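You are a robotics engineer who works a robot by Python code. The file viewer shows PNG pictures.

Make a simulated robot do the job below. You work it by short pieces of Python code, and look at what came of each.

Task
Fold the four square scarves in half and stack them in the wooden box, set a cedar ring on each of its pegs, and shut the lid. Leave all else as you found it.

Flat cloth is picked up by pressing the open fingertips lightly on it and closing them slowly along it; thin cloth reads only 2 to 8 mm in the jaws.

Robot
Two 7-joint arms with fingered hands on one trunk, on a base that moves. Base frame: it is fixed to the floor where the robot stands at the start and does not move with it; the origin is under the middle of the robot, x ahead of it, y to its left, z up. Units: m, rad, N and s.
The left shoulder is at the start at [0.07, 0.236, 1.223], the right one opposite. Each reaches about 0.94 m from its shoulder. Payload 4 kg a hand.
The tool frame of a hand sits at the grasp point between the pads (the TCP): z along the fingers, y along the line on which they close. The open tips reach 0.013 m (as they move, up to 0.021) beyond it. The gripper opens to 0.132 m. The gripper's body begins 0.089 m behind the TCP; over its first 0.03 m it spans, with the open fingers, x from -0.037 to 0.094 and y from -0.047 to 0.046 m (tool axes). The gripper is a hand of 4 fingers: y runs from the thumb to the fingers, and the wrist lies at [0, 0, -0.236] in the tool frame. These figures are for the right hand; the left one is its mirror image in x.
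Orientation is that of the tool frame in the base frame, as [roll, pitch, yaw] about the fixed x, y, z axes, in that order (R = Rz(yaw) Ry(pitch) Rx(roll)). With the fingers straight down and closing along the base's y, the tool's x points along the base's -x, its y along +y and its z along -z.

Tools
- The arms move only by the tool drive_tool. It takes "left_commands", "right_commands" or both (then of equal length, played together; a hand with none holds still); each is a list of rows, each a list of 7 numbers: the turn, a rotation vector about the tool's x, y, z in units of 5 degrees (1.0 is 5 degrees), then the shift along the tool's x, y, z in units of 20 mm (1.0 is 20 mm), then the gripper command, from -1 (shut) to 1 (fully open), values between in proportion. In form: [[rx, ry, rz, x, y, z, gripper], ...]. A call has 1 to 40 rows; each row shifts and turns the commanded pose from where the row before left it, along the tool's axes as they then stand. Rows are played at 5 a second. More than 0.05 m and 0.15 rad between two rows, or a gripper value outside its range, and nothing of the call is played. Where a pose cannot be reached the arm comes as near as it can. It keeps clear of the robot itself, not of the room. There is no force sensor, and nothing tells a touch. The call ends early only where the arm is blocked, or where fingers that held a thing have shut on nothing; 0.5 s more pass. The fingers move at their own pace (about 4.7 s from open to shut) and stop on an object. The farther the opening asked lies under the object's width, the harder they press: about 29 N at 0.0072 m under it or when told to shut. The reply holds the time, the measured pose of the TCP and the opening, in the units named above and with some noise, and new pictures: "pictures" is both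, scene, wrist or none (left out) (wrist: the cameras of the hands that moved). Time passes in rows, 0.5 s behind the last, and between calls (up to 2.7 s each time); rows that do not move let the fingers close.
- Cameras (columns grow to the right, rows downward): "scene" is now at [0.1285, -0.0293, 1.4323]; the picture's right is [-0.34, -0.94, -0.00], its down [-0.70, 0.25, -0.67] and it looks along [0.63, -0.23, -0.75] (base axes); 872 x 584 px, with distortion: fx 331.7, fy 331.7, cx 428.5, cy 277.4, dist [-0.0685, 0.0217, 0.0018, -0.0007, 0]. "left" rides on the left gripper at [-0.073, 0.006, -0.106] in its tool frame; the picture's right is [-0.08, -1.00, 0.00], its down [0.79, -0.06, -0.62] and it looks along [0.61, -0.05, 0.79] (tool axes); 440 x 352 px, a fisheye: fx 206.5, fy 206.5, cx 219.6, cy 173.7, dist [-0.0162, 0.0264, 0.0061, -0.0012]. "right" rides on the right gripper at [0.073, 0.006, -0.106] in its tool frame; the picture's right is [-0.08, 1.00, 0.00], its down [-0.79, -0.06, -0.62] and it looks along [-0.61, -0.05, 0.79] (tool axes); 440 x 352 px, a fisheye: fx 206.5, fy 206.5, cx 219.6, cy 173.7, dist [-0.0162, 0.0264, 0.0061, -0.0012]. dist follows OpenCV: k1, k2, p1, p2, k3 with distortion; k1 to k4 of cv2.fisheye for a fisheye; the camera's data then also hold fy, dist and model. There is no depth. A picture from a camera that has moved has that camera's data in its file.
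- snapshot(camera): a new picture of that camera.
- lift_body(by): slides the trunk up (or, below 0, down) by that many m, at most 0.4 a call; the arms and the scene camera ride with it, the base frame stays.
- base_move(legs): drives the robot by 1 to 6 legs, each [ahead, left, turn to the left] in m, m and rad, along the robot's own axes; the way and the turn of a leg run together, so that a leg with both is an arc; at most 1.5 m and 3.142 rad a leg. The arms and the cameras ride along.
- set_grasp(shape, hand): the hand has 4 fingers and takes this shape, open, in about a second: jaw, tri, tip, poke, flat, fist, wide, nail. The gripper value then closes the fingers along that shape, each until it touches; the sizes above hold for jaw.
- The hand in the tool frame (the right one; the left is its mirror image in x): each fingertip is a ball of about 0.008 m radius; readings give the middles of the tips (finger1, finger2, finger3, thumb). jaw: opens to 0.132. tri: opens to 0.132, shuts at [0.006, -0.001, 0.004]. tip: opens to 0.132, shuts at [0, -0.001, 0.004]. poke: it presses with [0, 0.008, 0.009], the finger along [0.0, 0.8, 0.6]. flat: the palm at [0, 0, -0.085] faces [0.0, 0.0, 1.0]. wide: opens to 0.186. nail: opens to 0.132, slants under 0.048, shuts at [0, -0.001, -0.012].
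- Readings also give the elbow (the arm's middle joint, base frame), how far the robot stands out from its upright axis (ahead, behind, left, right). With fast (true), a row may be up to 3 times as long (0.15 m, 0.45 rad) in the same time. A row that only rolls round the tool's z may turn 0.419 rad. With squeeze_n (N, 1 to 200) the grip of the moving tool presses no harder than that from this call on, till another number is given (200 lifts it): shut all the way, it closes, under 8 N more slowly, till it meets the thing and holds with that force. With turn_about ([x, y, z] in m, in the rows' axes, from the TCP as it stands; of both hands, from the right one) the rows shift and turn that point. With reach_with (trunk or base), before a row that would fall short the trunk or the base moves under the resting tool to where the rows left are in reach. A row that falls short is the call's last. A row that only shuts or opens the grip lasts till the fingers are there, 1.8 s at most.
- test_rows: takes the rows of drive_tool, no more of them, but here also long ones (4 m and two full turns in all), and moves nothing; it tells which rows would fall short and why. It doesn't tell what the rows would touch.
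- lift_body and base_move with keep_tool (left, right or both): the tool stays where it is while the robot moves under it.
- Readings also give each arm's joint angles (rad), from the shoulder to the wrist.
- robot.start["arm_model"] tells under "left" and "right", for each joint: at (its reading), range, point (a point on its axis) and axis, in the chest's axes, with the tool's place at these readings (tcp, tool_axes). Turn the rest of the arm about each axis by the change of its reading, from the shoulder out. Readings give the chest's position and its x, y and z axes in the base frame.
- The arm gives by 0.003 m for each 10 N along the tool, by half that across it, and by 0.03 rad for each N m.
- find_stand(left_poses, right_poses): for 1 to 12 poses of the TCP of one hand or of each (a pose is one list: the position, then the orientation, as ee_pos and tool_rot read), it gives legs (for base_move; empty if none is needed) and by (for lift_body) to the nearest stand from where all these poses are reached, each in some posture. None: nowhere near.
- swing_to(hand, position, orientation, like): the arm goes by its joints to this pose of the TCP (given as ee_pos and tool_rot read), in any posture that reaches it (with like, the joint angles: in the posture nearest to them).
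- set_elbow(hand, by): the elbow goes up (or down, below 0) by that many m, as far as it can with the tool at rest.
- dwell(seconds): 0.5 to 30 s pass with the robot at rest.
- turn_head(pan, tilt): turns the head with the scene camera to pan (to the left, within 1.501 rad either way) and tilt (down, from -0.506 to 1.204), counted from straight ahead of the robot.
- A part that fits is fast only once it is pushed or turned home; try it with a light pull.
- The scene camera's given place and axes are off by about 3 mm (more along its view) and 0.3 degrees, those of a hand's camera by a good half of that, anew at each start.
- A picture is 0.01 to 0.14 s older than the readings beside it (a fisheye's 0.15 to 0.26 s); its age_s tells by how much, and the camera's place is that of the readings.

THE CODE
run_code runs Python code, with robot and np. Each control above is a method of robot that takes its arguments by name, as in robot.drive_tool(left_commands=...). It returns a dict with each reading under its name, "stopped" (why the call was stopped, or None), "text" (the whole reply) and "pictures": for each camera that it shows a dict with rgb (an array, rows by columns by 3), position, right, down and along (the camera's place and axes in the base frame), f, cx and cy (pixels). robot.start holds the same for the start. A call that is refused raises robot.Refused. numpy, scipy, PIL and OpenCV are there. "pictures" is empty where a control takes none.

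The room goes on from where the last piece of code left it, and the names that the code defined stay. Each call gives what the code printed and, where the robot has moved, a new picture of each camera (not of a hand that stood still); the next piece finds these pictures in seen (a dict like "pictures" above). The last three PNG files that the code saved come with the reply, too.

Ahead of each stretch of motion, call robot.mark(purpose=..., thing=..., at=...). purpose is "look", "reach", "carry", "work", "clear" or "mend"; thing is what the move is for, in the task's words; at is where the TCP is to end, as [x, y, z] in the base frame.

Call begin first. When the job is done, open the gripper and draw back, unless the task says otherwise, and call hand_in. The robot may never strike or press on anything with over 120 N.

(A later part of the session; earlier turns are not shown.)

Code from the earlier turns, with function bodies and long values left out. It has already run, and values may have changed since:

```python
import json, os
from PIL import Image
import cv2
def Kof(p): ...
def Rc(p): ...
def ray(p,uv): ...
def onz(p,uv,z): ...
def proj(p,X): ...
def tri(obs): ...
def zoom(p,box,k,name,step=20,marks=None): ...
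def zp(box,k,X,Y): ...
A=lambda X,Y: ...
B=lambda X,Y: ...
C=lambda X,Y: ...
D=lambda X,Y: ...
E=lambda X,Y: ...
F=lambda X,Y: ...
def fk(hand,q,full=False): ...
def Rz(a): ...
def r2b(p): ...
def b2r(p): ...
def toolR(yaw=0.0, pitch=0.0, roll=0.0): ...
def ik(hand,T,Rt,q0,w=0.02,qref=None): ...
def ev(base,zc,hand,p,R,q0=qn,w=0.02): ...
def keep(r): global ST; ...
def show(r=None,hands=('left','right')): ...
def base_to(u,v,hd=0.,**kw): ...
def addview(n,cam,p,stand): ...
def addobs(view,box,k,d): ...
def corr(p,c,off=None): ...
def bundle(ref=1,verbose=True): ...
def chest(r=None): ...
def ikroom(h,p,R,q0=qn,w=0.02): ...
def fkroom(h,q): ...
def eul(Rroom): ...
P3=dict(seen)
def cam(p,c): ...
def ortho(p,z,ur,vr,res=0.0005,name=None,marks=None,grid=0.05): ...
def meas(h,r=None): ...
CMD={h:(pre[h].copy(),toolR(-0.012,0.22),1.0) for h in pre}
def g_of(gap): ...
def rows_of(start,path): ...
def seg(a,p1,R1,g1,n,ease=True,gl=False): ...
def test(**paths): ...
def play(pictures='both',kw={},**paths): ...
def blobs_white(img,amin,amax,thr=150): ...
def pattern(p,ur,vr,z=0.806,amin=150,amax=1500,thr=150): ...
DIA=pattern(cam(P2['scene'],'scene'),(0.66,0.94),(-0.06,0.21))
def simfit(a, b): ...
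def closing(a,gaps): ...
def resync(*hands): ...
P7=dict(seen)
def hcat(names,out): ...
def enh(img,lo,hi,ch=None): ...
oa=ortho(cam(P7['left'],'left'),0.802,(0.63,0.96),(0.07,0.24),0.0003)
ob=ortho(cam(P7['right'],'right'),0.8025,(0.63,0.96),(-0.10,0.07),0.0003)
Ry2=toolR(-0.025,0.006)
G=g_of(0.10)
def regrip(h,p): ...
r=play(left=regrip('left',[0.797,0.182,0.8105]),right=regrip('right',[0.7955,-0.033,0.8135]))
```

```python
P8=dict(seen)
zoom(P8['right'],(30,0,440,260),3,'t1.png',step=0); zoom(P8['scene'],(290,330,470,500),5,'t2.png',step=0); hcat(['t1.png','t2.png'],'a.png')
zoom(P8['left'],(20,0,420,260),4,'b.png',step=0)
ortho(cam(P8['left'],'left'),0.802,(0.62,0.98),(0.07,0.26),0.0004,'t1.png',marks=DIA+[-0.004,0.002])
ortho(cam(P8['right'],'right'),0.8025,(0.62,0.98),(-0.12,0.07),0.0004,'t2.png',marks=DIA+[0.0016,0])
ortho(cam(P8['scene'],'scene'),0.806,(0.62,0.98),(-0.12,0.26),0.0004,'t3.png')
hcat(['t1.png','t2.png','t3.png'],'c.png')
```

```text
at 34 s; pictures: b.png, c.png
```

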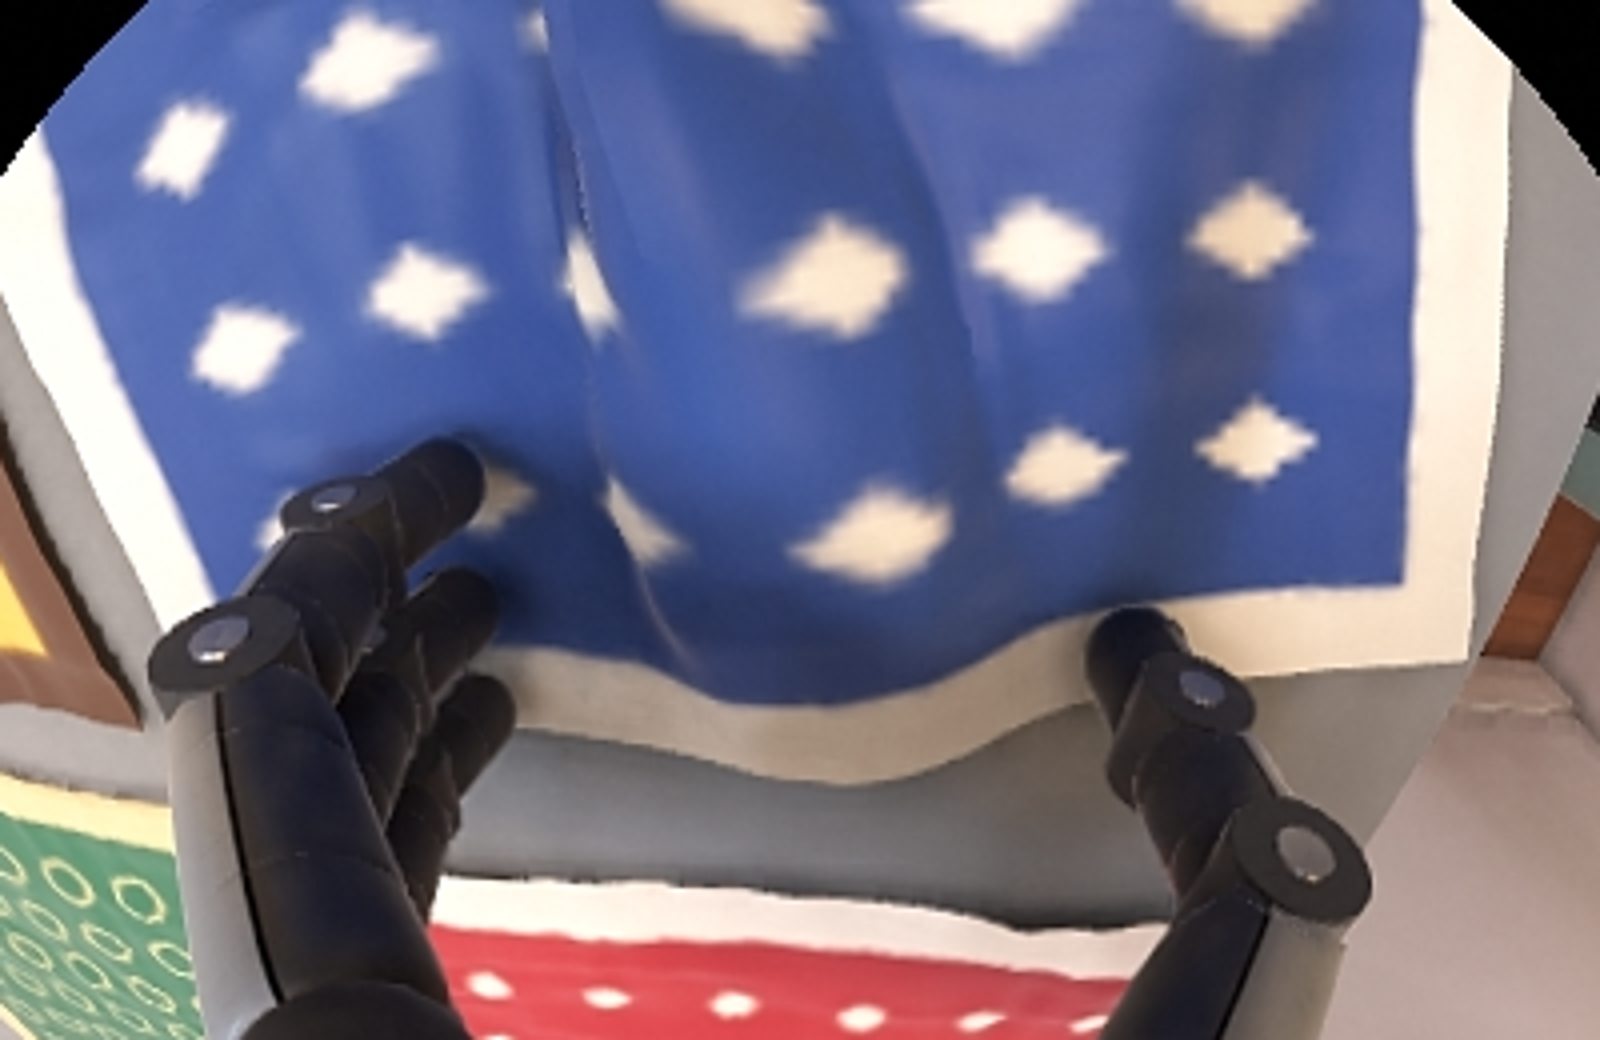

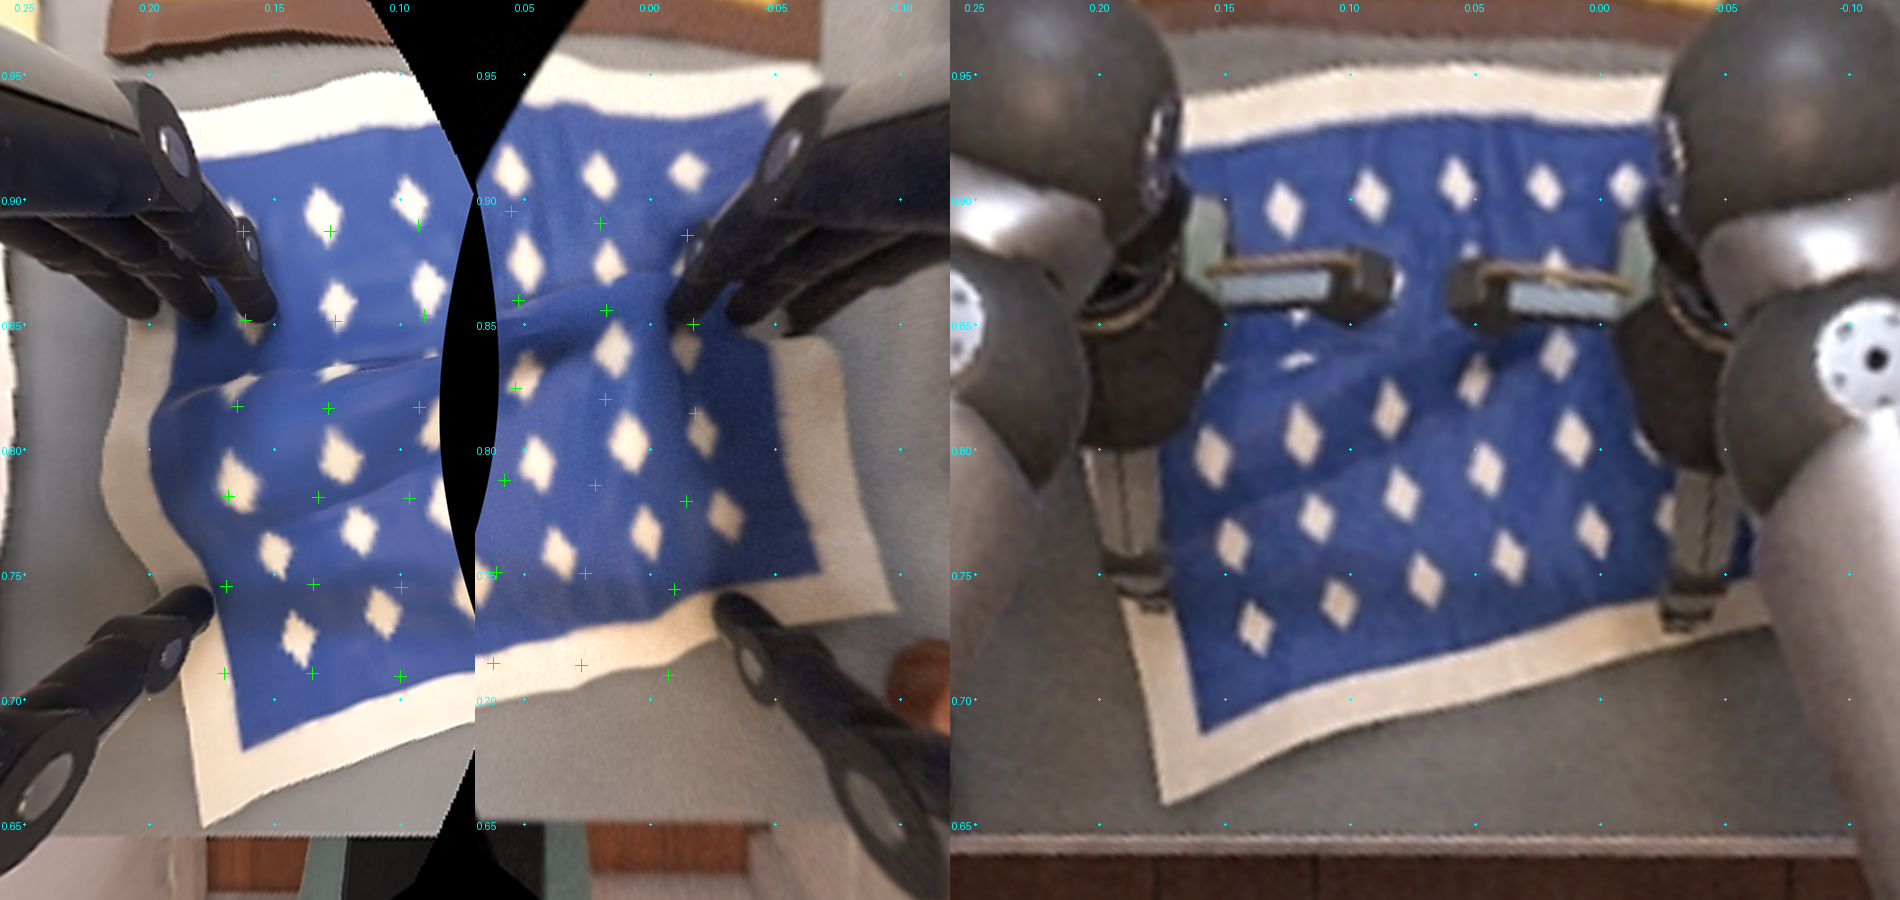

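View /workdir/runs/start0/a.png

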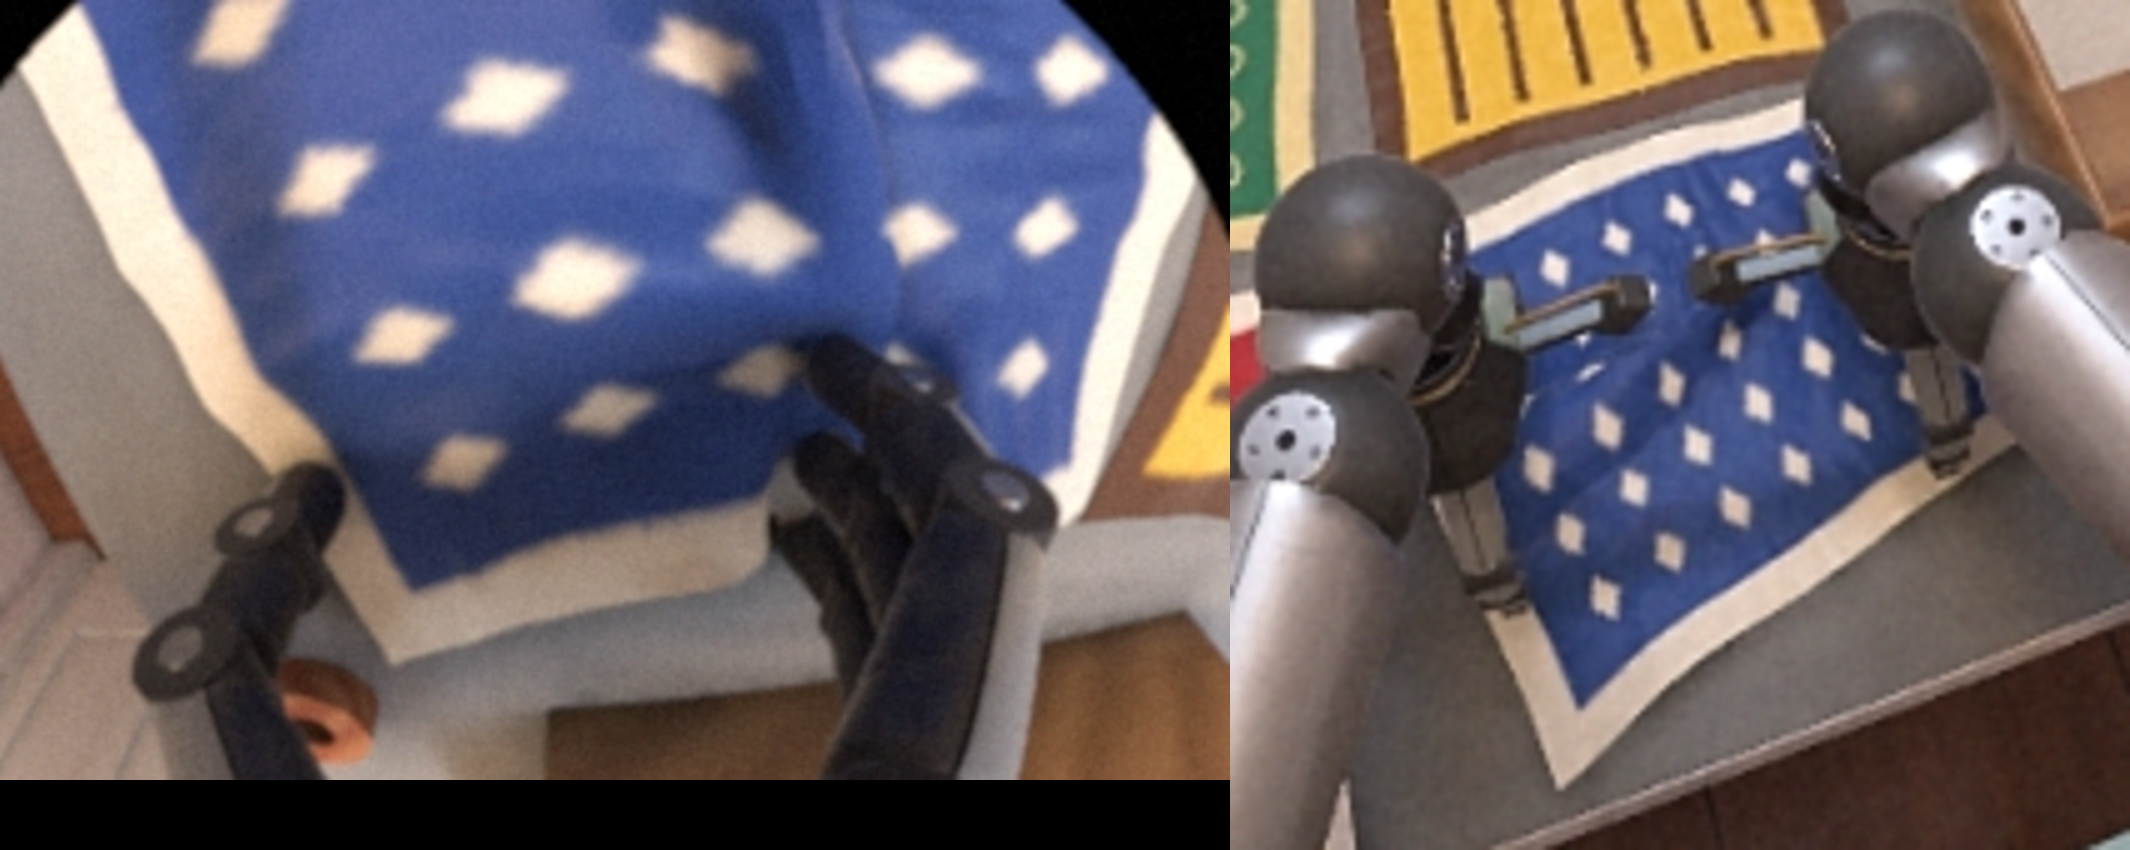

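```python
def snap(c): return robot.snapshot(camera=c)['pictures'][c]
def avg(c,n=6):
    ps=[snap(c) for _ in range(n)]; p=dict(ps[-1]); p['rgb']=np.mean([q['rgb'] for q in ps],0).round().astype(np.uint8); p['spread']=float(np.std([q['rgb'].astype(float) for q in ps],0).mean()); return p
def gam(p,g=0.6):
    q=dict(p); q['rgb']=(255*(p['rgb']/255.)**g).astype(np.uint8); return q
pa=avg('right'); print(pa['spread'])
zoom(gam(pa),(220,60,420,240),7,'a.png',step=0)
zoom(gam(P7['right']),(130,90,330,230),7,'b.png',step=0)
```

```text
2.6522468284458447
at 34 s; pictures: a.png, b.png
```

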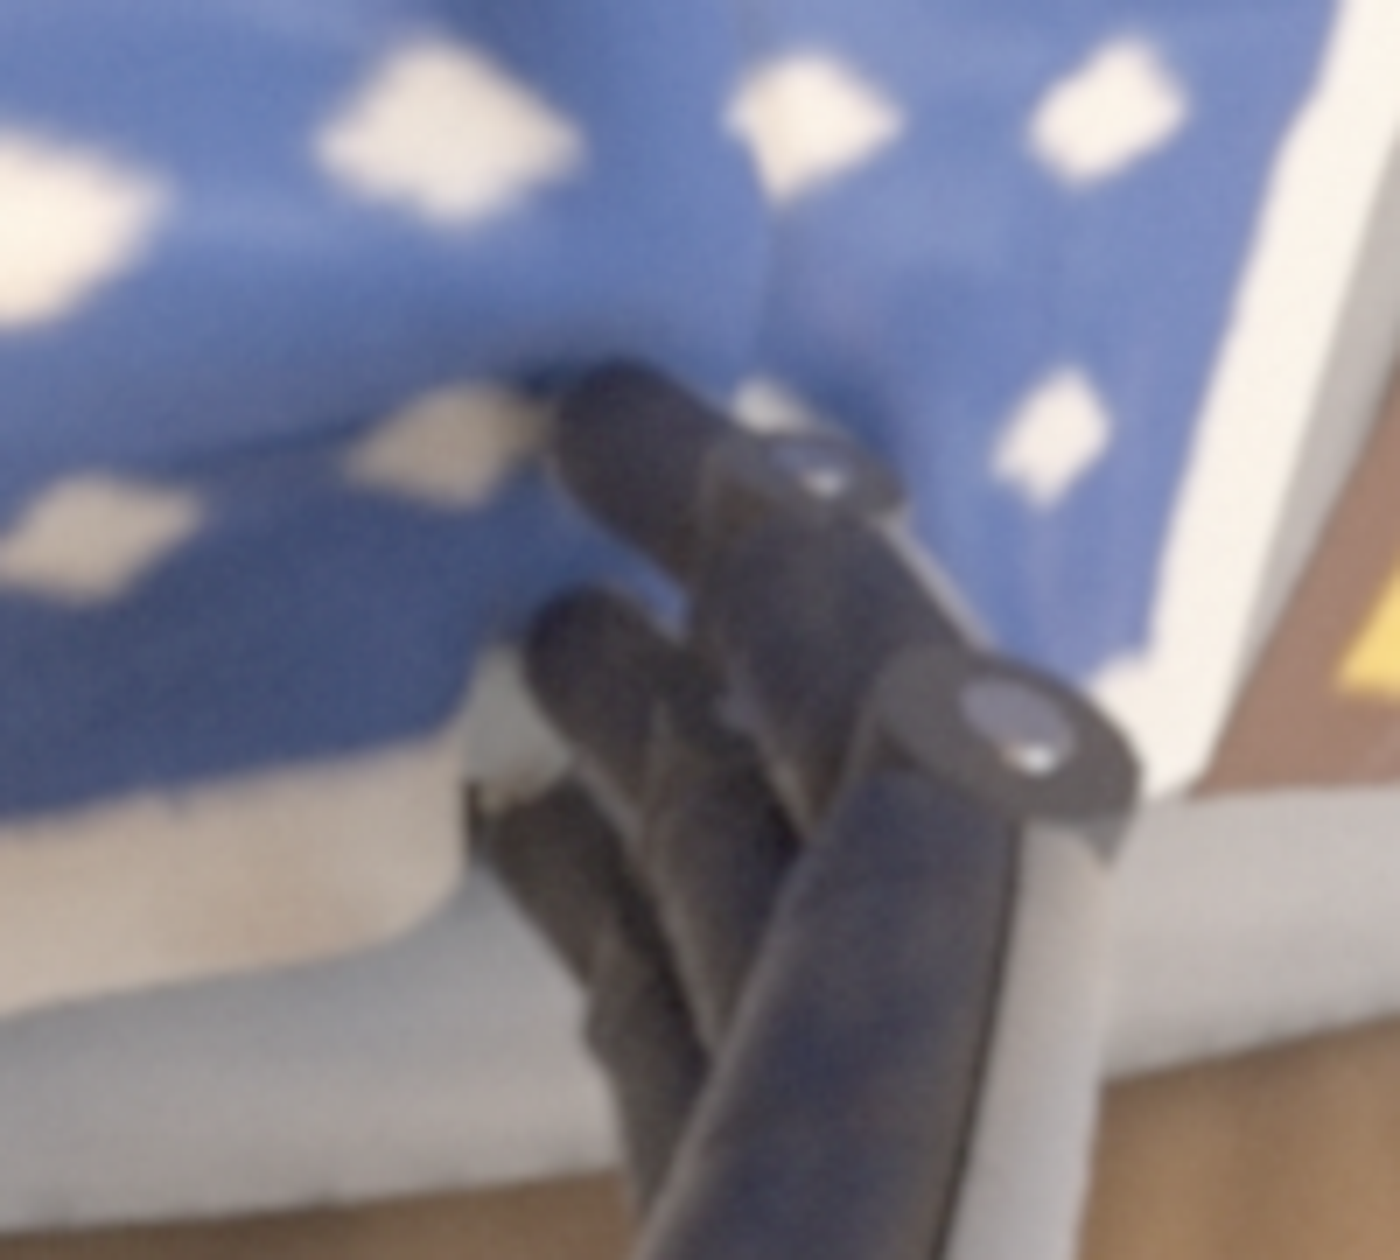

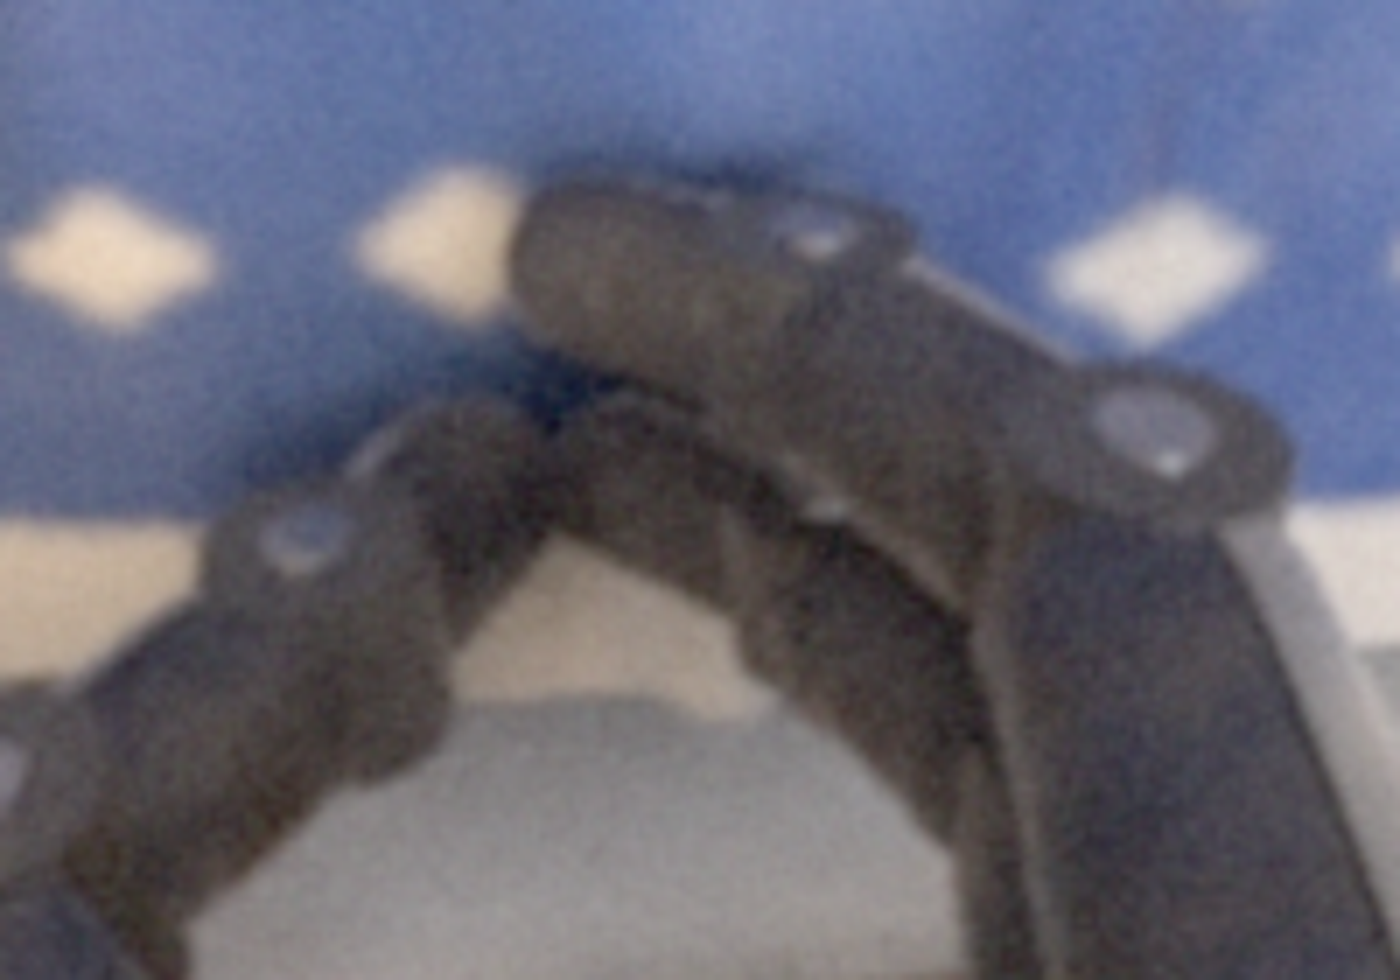

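```python
robot.mark(purpose='mend',thing='blue scarf',at=r2b([0.797,0.182,0.810]).tolist())
pl=seg(CMD['left'],[0.797,0.182,0.810],None,-1,1); pl+=closing(pl[-1],[0]*3)
r=play(left=pl); show(hands=['left']); print(r['left_fingertips'])
```

```text
left meas-cmd [ 1.5 -0.6  0.1] rot [-0.002 -0.007 -0.003]
t 40.5 stopped None base room [0.3529 0.0962] hd 0.001 chest z 1.4229 out [0.51, 0.29, 0.3, 0.3]
  left pos [0.7985 0.1814 0.8101] z [ 0.013 -0.002 -1.   ] y [ 1.    -0.028  0.013] gap 0.0122 elbow [0.463 0.32  1.077] q [0.026, -0.009, -0.415, 1.548, 0.08, -1.562, 0.305]
[[-0.0227, -0.0074, -0.0006], [0.0003, -0.0023, 0.0034], [0.0221, -0.0003, 0.0003], [0.0001, -0.0193, 0.0001]]
at 41 s; pictures: scene, left
```

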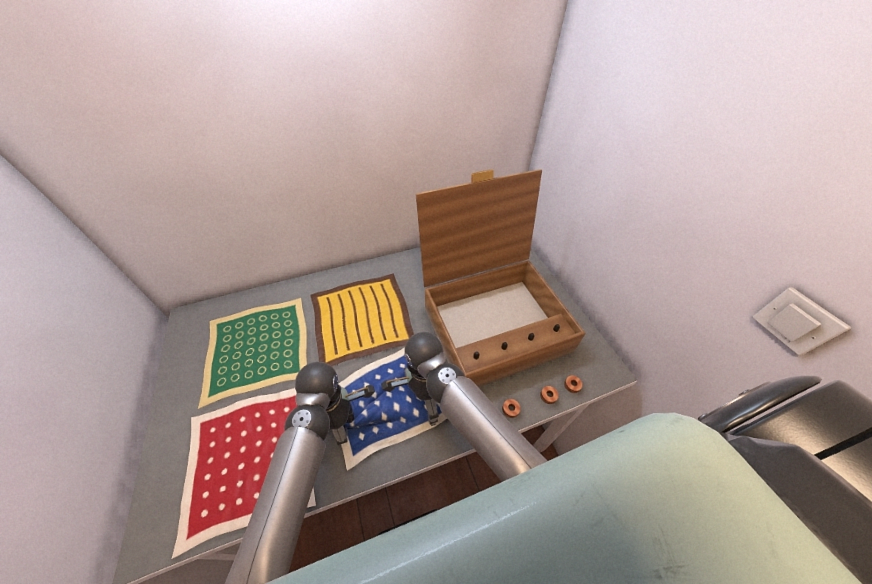

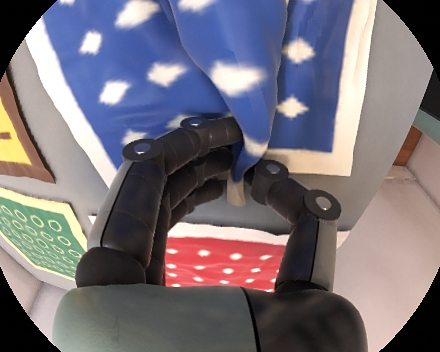

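```python
P9=dict(seen); zoom(gam(P9['left'],.8),(20,0,420,260),4,'a.png',step=0)
robot.mark(purpose='mend',thing='blue scarf',at=r2b([0.80,-0.033,0.865]).tolist())
pr=seg(CMD['right'],[0.80,-0.033,0.865],None,None,6)
r=play(right=pr); show(hands=['right']); print(r['right_fingertips'])
zoom(gam(avg('right')),(20,0,440,260),4,'b.png',step=0)
```

```text
right meas-cmd [-0.  -0.5 -0.1] rot [-0.    -0.001 -0.003]
t 42.2 stopped None base room [0.3528 0.0962] hd 0.001 chest z 1.4228 out [0.52, 0.29, 0.3, 0.3]
  right pos [ 0.8    -0.0335  0.8649] z [ 0.007 -0.    -1.   ] y [ 1.    -0.028  0.007] gap 0.1001 elbow [ 0.452 -0.133  1.075] q [-0.014, 0.021, -0.295, 1.752, 0.084, -1.726, 0.244]
[[0.0228, 0.0591, 0.0055], [-0.0003, 0.0577, 0.005], [-0.0231, 0.0568, 0.005], [-0.0003, -0.0589, 0.0032]]
at 42 s; pictures: scene, right, a.png, b.png
```

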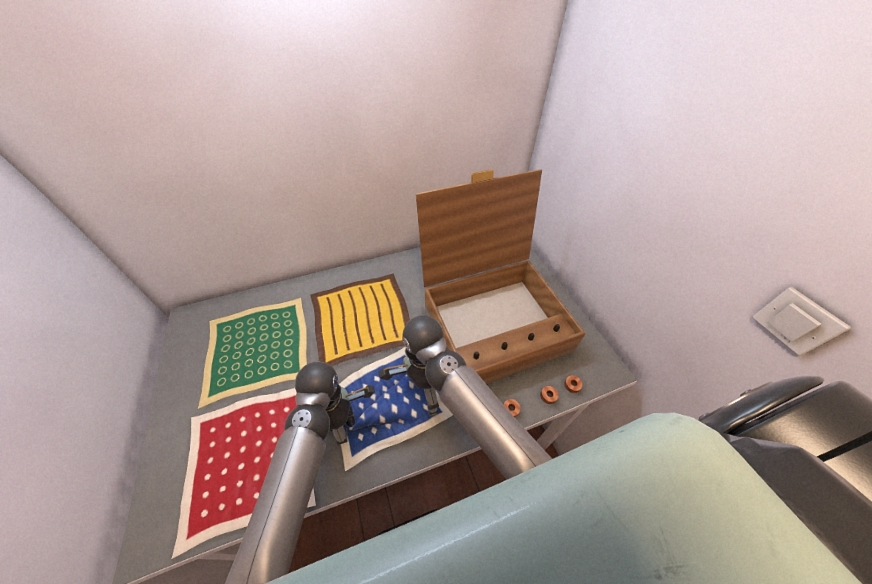

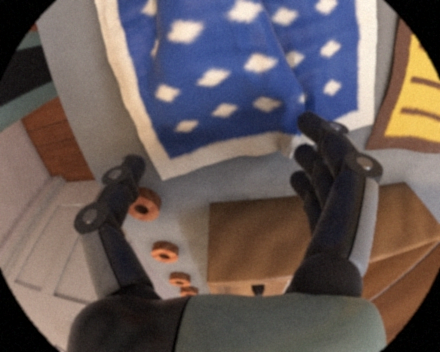

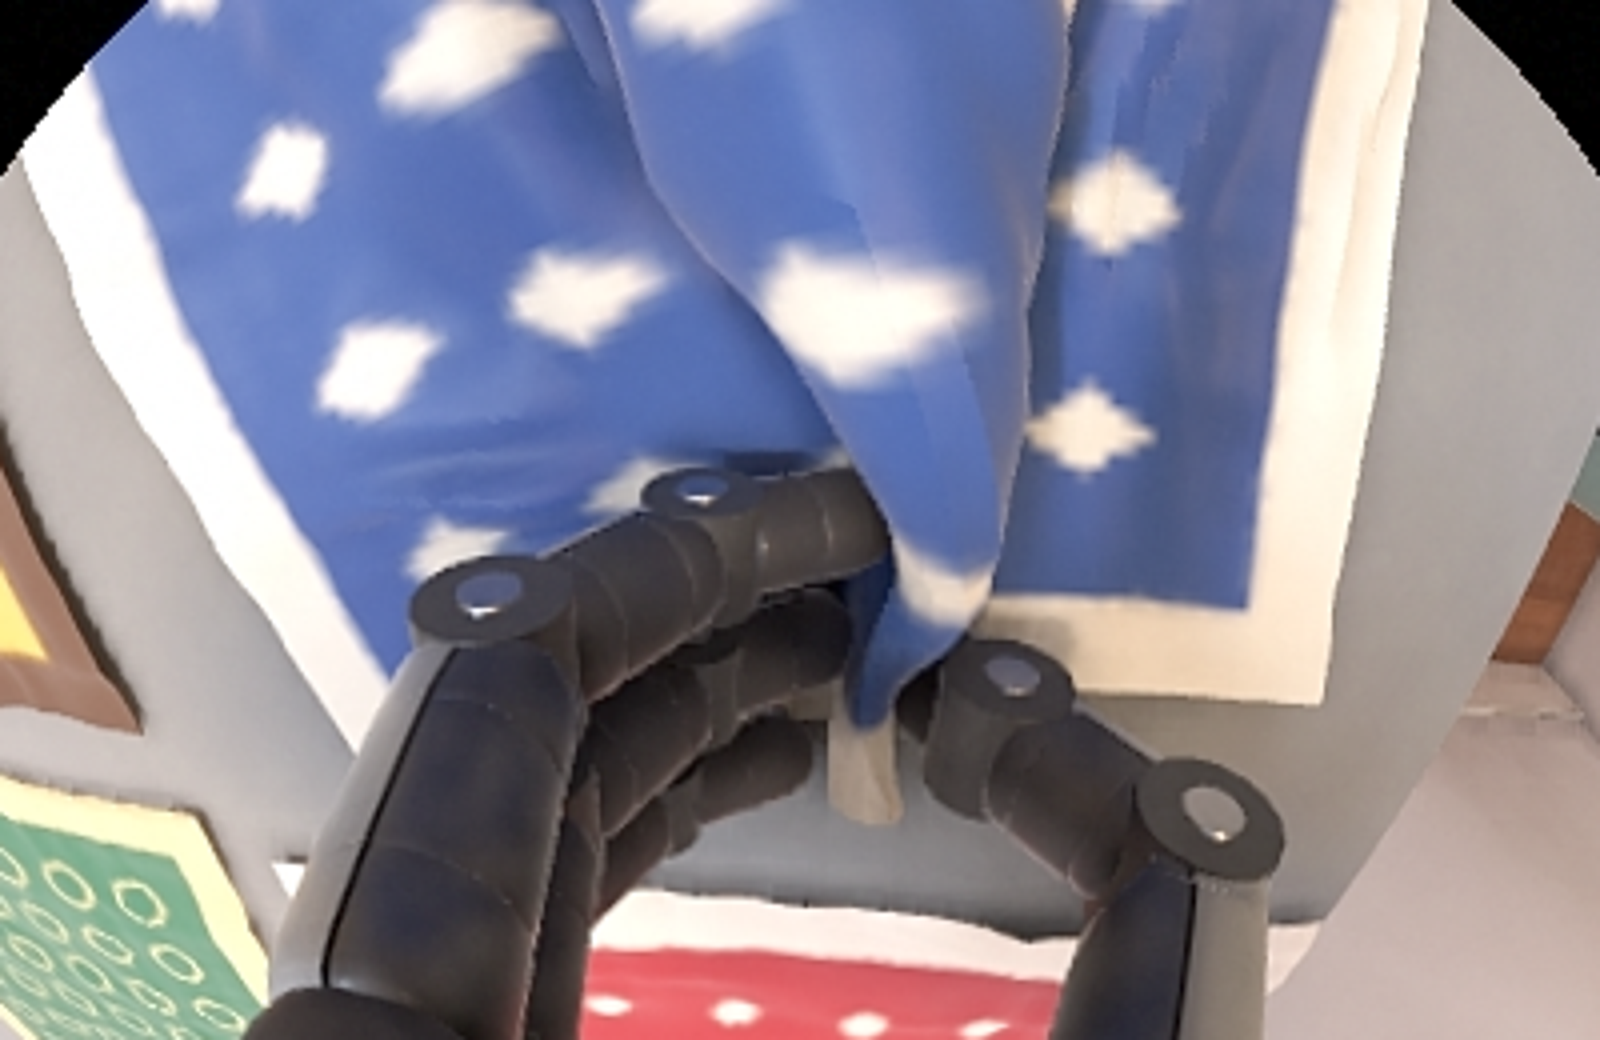

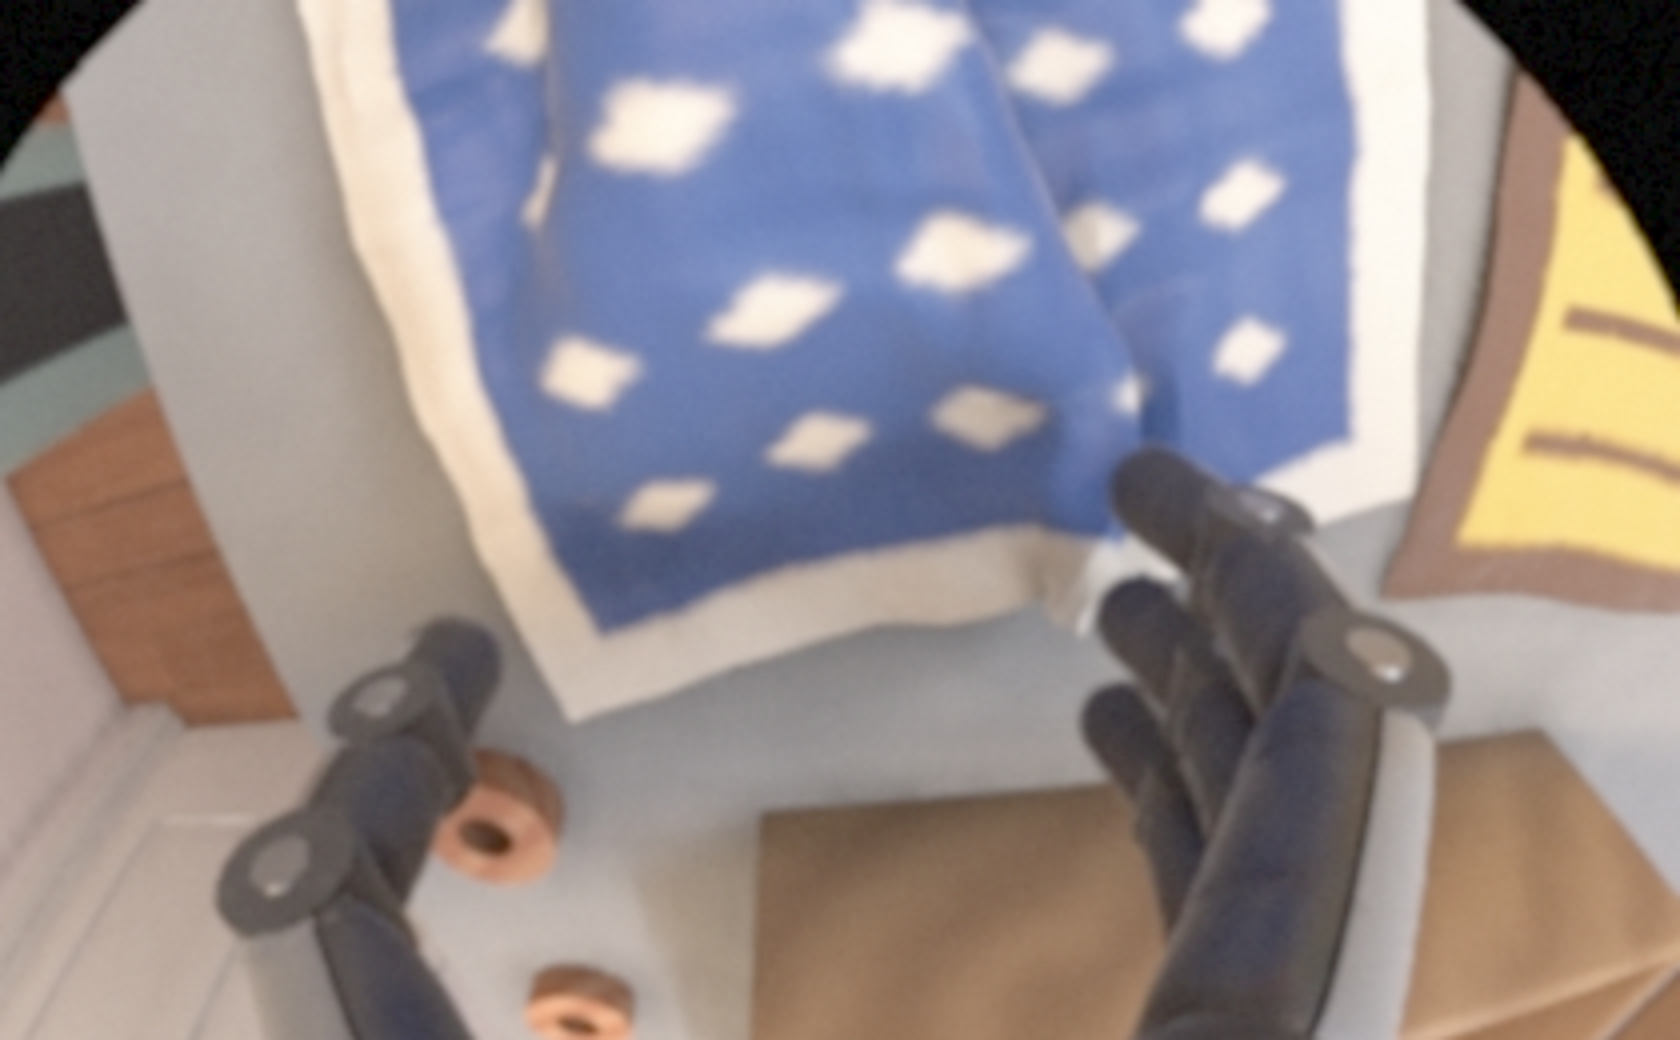

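```python
P10={c:avg(c,4) for c in ('left','right','scene')}
ortho(cam(P10['left'],'left'),0.802,(0.62,0.98),(0.07,0.26),0.0004,'t1.png')
ortho(cam(P10['right'],'right'),0.8025,(0.62,0.98),(-0.12,0.07),0.0004,'t2.png')
ortho(cam(P10['scene'],'scene'),0.806,(0.62,0.98),(-0.12,0.26),0.0004,'t3.png')
hcat(['t1.png','t2.png','t3.png'],'c.png')
```

```text
at 42 s; pictures: c.png
```

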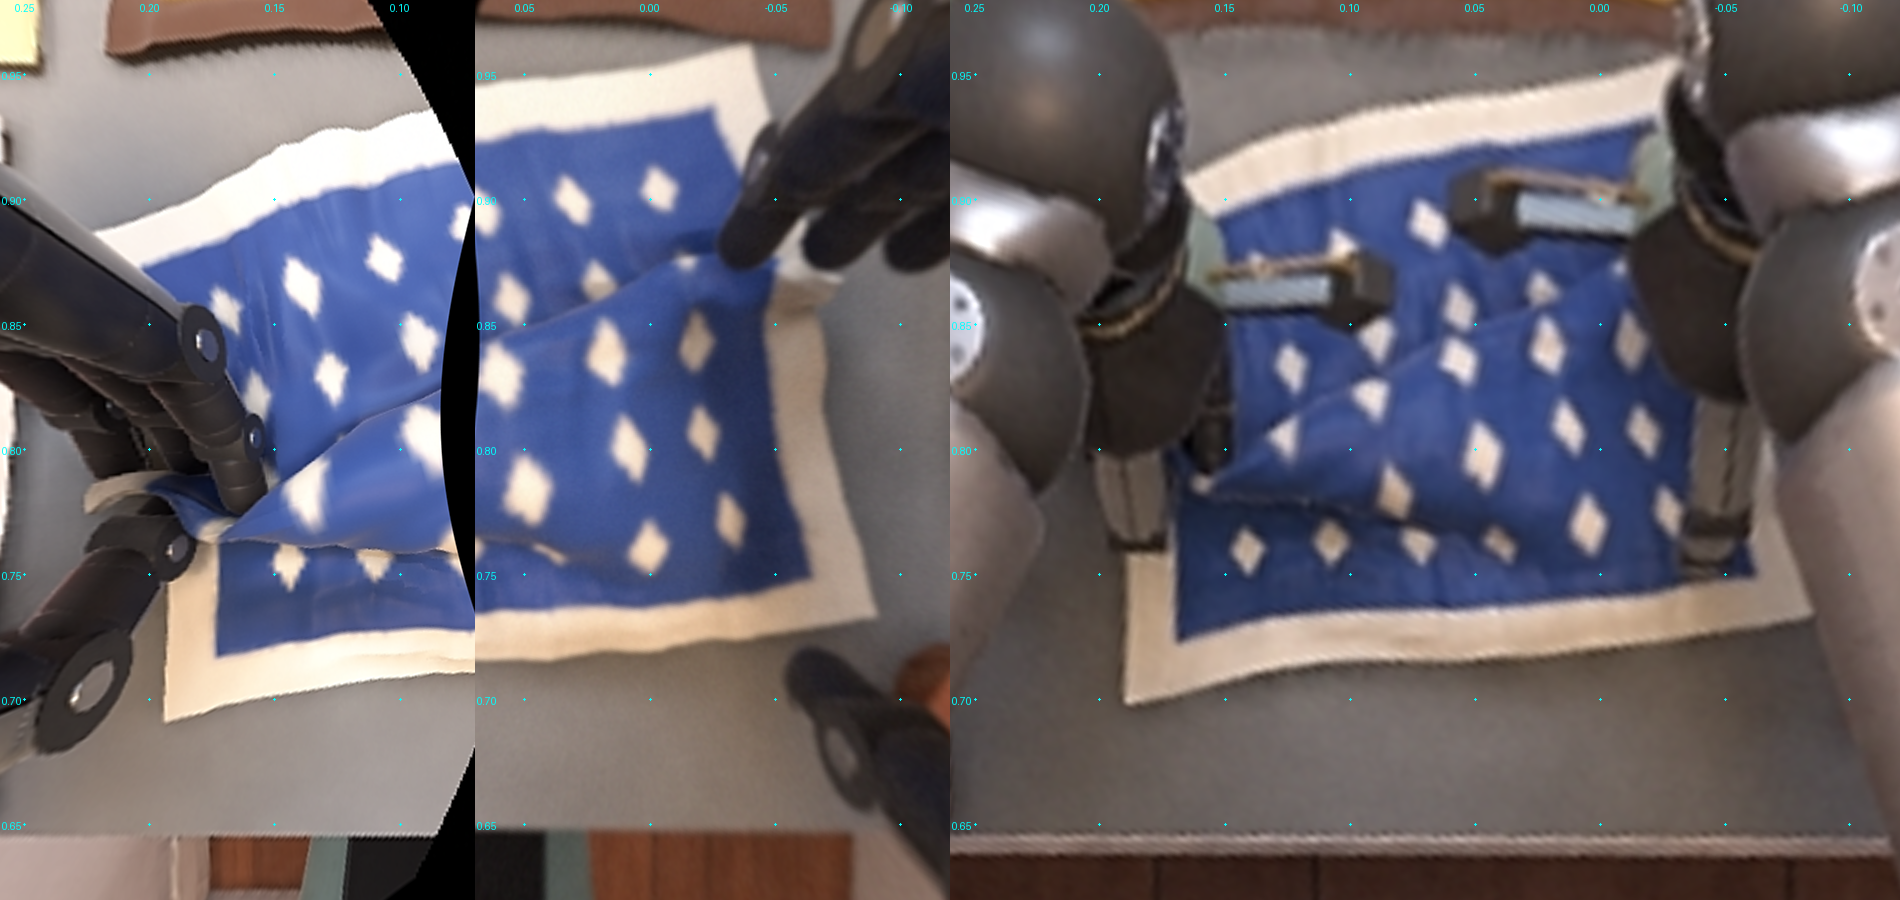

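```python
robot.mark(purpose='mend',thing='blue scarf',at=r2b([0.843,-0.025,0.8145]).tolist())
Rr1=toolR(0.14,0.006); G=g_of(0.085)
pr=seg(CMD['right'],[0.843,-0.025,0.845],Rr1,G,5); pr+=seg(pr[-1],[0.843,-0.025,0.8145],None,G,6)
test(right=pr)
r=play(right=pr); show(hands=['right']); print(r['right_fingertips'])
zoom(gam(avg('right')),(20,0,440,260),3,'b.png',step=0)
```

```text
every row is in reach
right fingertips at the last pose, as now bent (base frame): [[0.897, -0.046, 0.81], [0.899, -0.069, 0.81], [0.901, -0.092, 0.81], [0.782, -0.079, 0.81]]
right meas-cmd [ 0.4 -0.1  1.2] rot [-0.002  0.    -0.005]
t 44.6 stopped None base room [0.3528 0.0962] hd 0.001 chest z 1.4228 out [0.56, 0.29, 0.3, 0.3]
  right pos [ 0.8434 -0.0251  0.8157] z [ 0.006 -0.001 -1.   ] y [0.991 0.135 0.006] gap 0.0845 elbow [ 0.493 -0.118  1.081] q [0.106, -0.024, -0.26, 1.471, 0.009, -1.573, 0.12]
[[0.0228, 0.0503, 0.0051], [0.0003, 0.0502, 0.0047], [-0.023, 0.0509, 0.0053], [0.0, -0.052, 0.0029]]
at 45 s; pictures: scene, right, b.png
```

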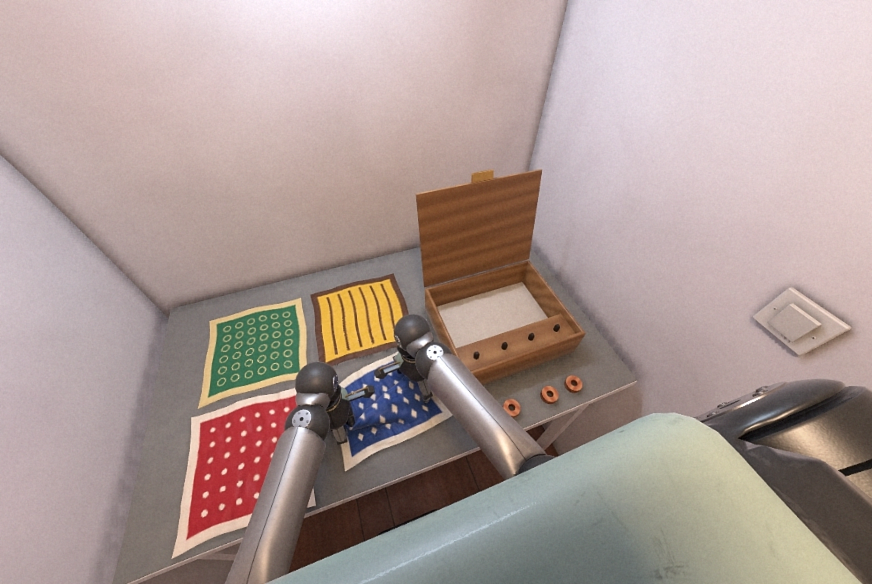

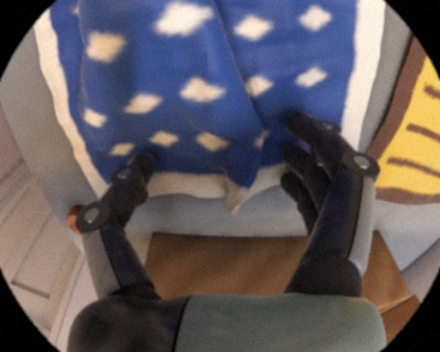

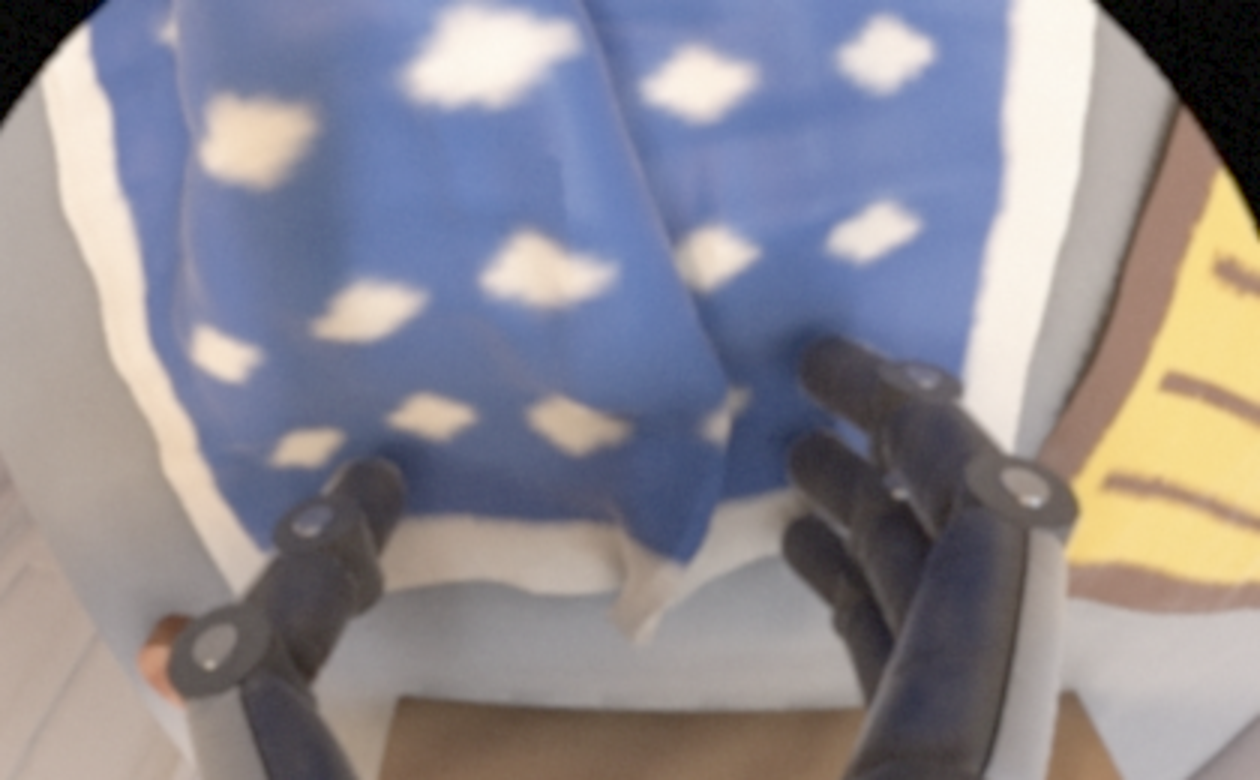

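```python
pr=closing(CMD['right'],[0]*3)
r=play(right=pr); show(); print(r['right_fingertips'])
zoom(gam(avg('right')),(20,0,440,260),3,'b.png',step=0)
```

```text
right meas-cmd [0.2 0.4 0.9] rot [-0.002 -0.001  0.003]
t 50.1 stopped None base room [0.3528 0.0962] hd 0.001 chest z 1.4228 out [0.54, 0.29, 0.3, 0.3]
  left pos [0.7976 0.1816 0.8103] z [ 0.009 -0.002 -1.   ] y [ 1.    -0.028  0.009] gap 0.009 elbow [0.463 0.32  1.077] q [0.026, -0.009, -0.415, 1.55, 0.08, -1.566, 0.305]
  right pos [ 0.8432 -0.0246  0.8154] z [ 0.007 -0.001 -1.   ] y [0.99  0.143 0.007] gap 0.0043 elbow [ 0.493 -0.118  1.081] q [0.105, -0.026, -0.26, 1.471, 0.005, -1.571, 0.117]
[[0.0229, -0.0092, -0.0005], [0.0005, 0.0068, 0.005], [-0.0228, -0.0104, 0.0003], [0.0004, -0.0105, -0.0009]]
at 50 s; pictures: scene, right, b.png
```

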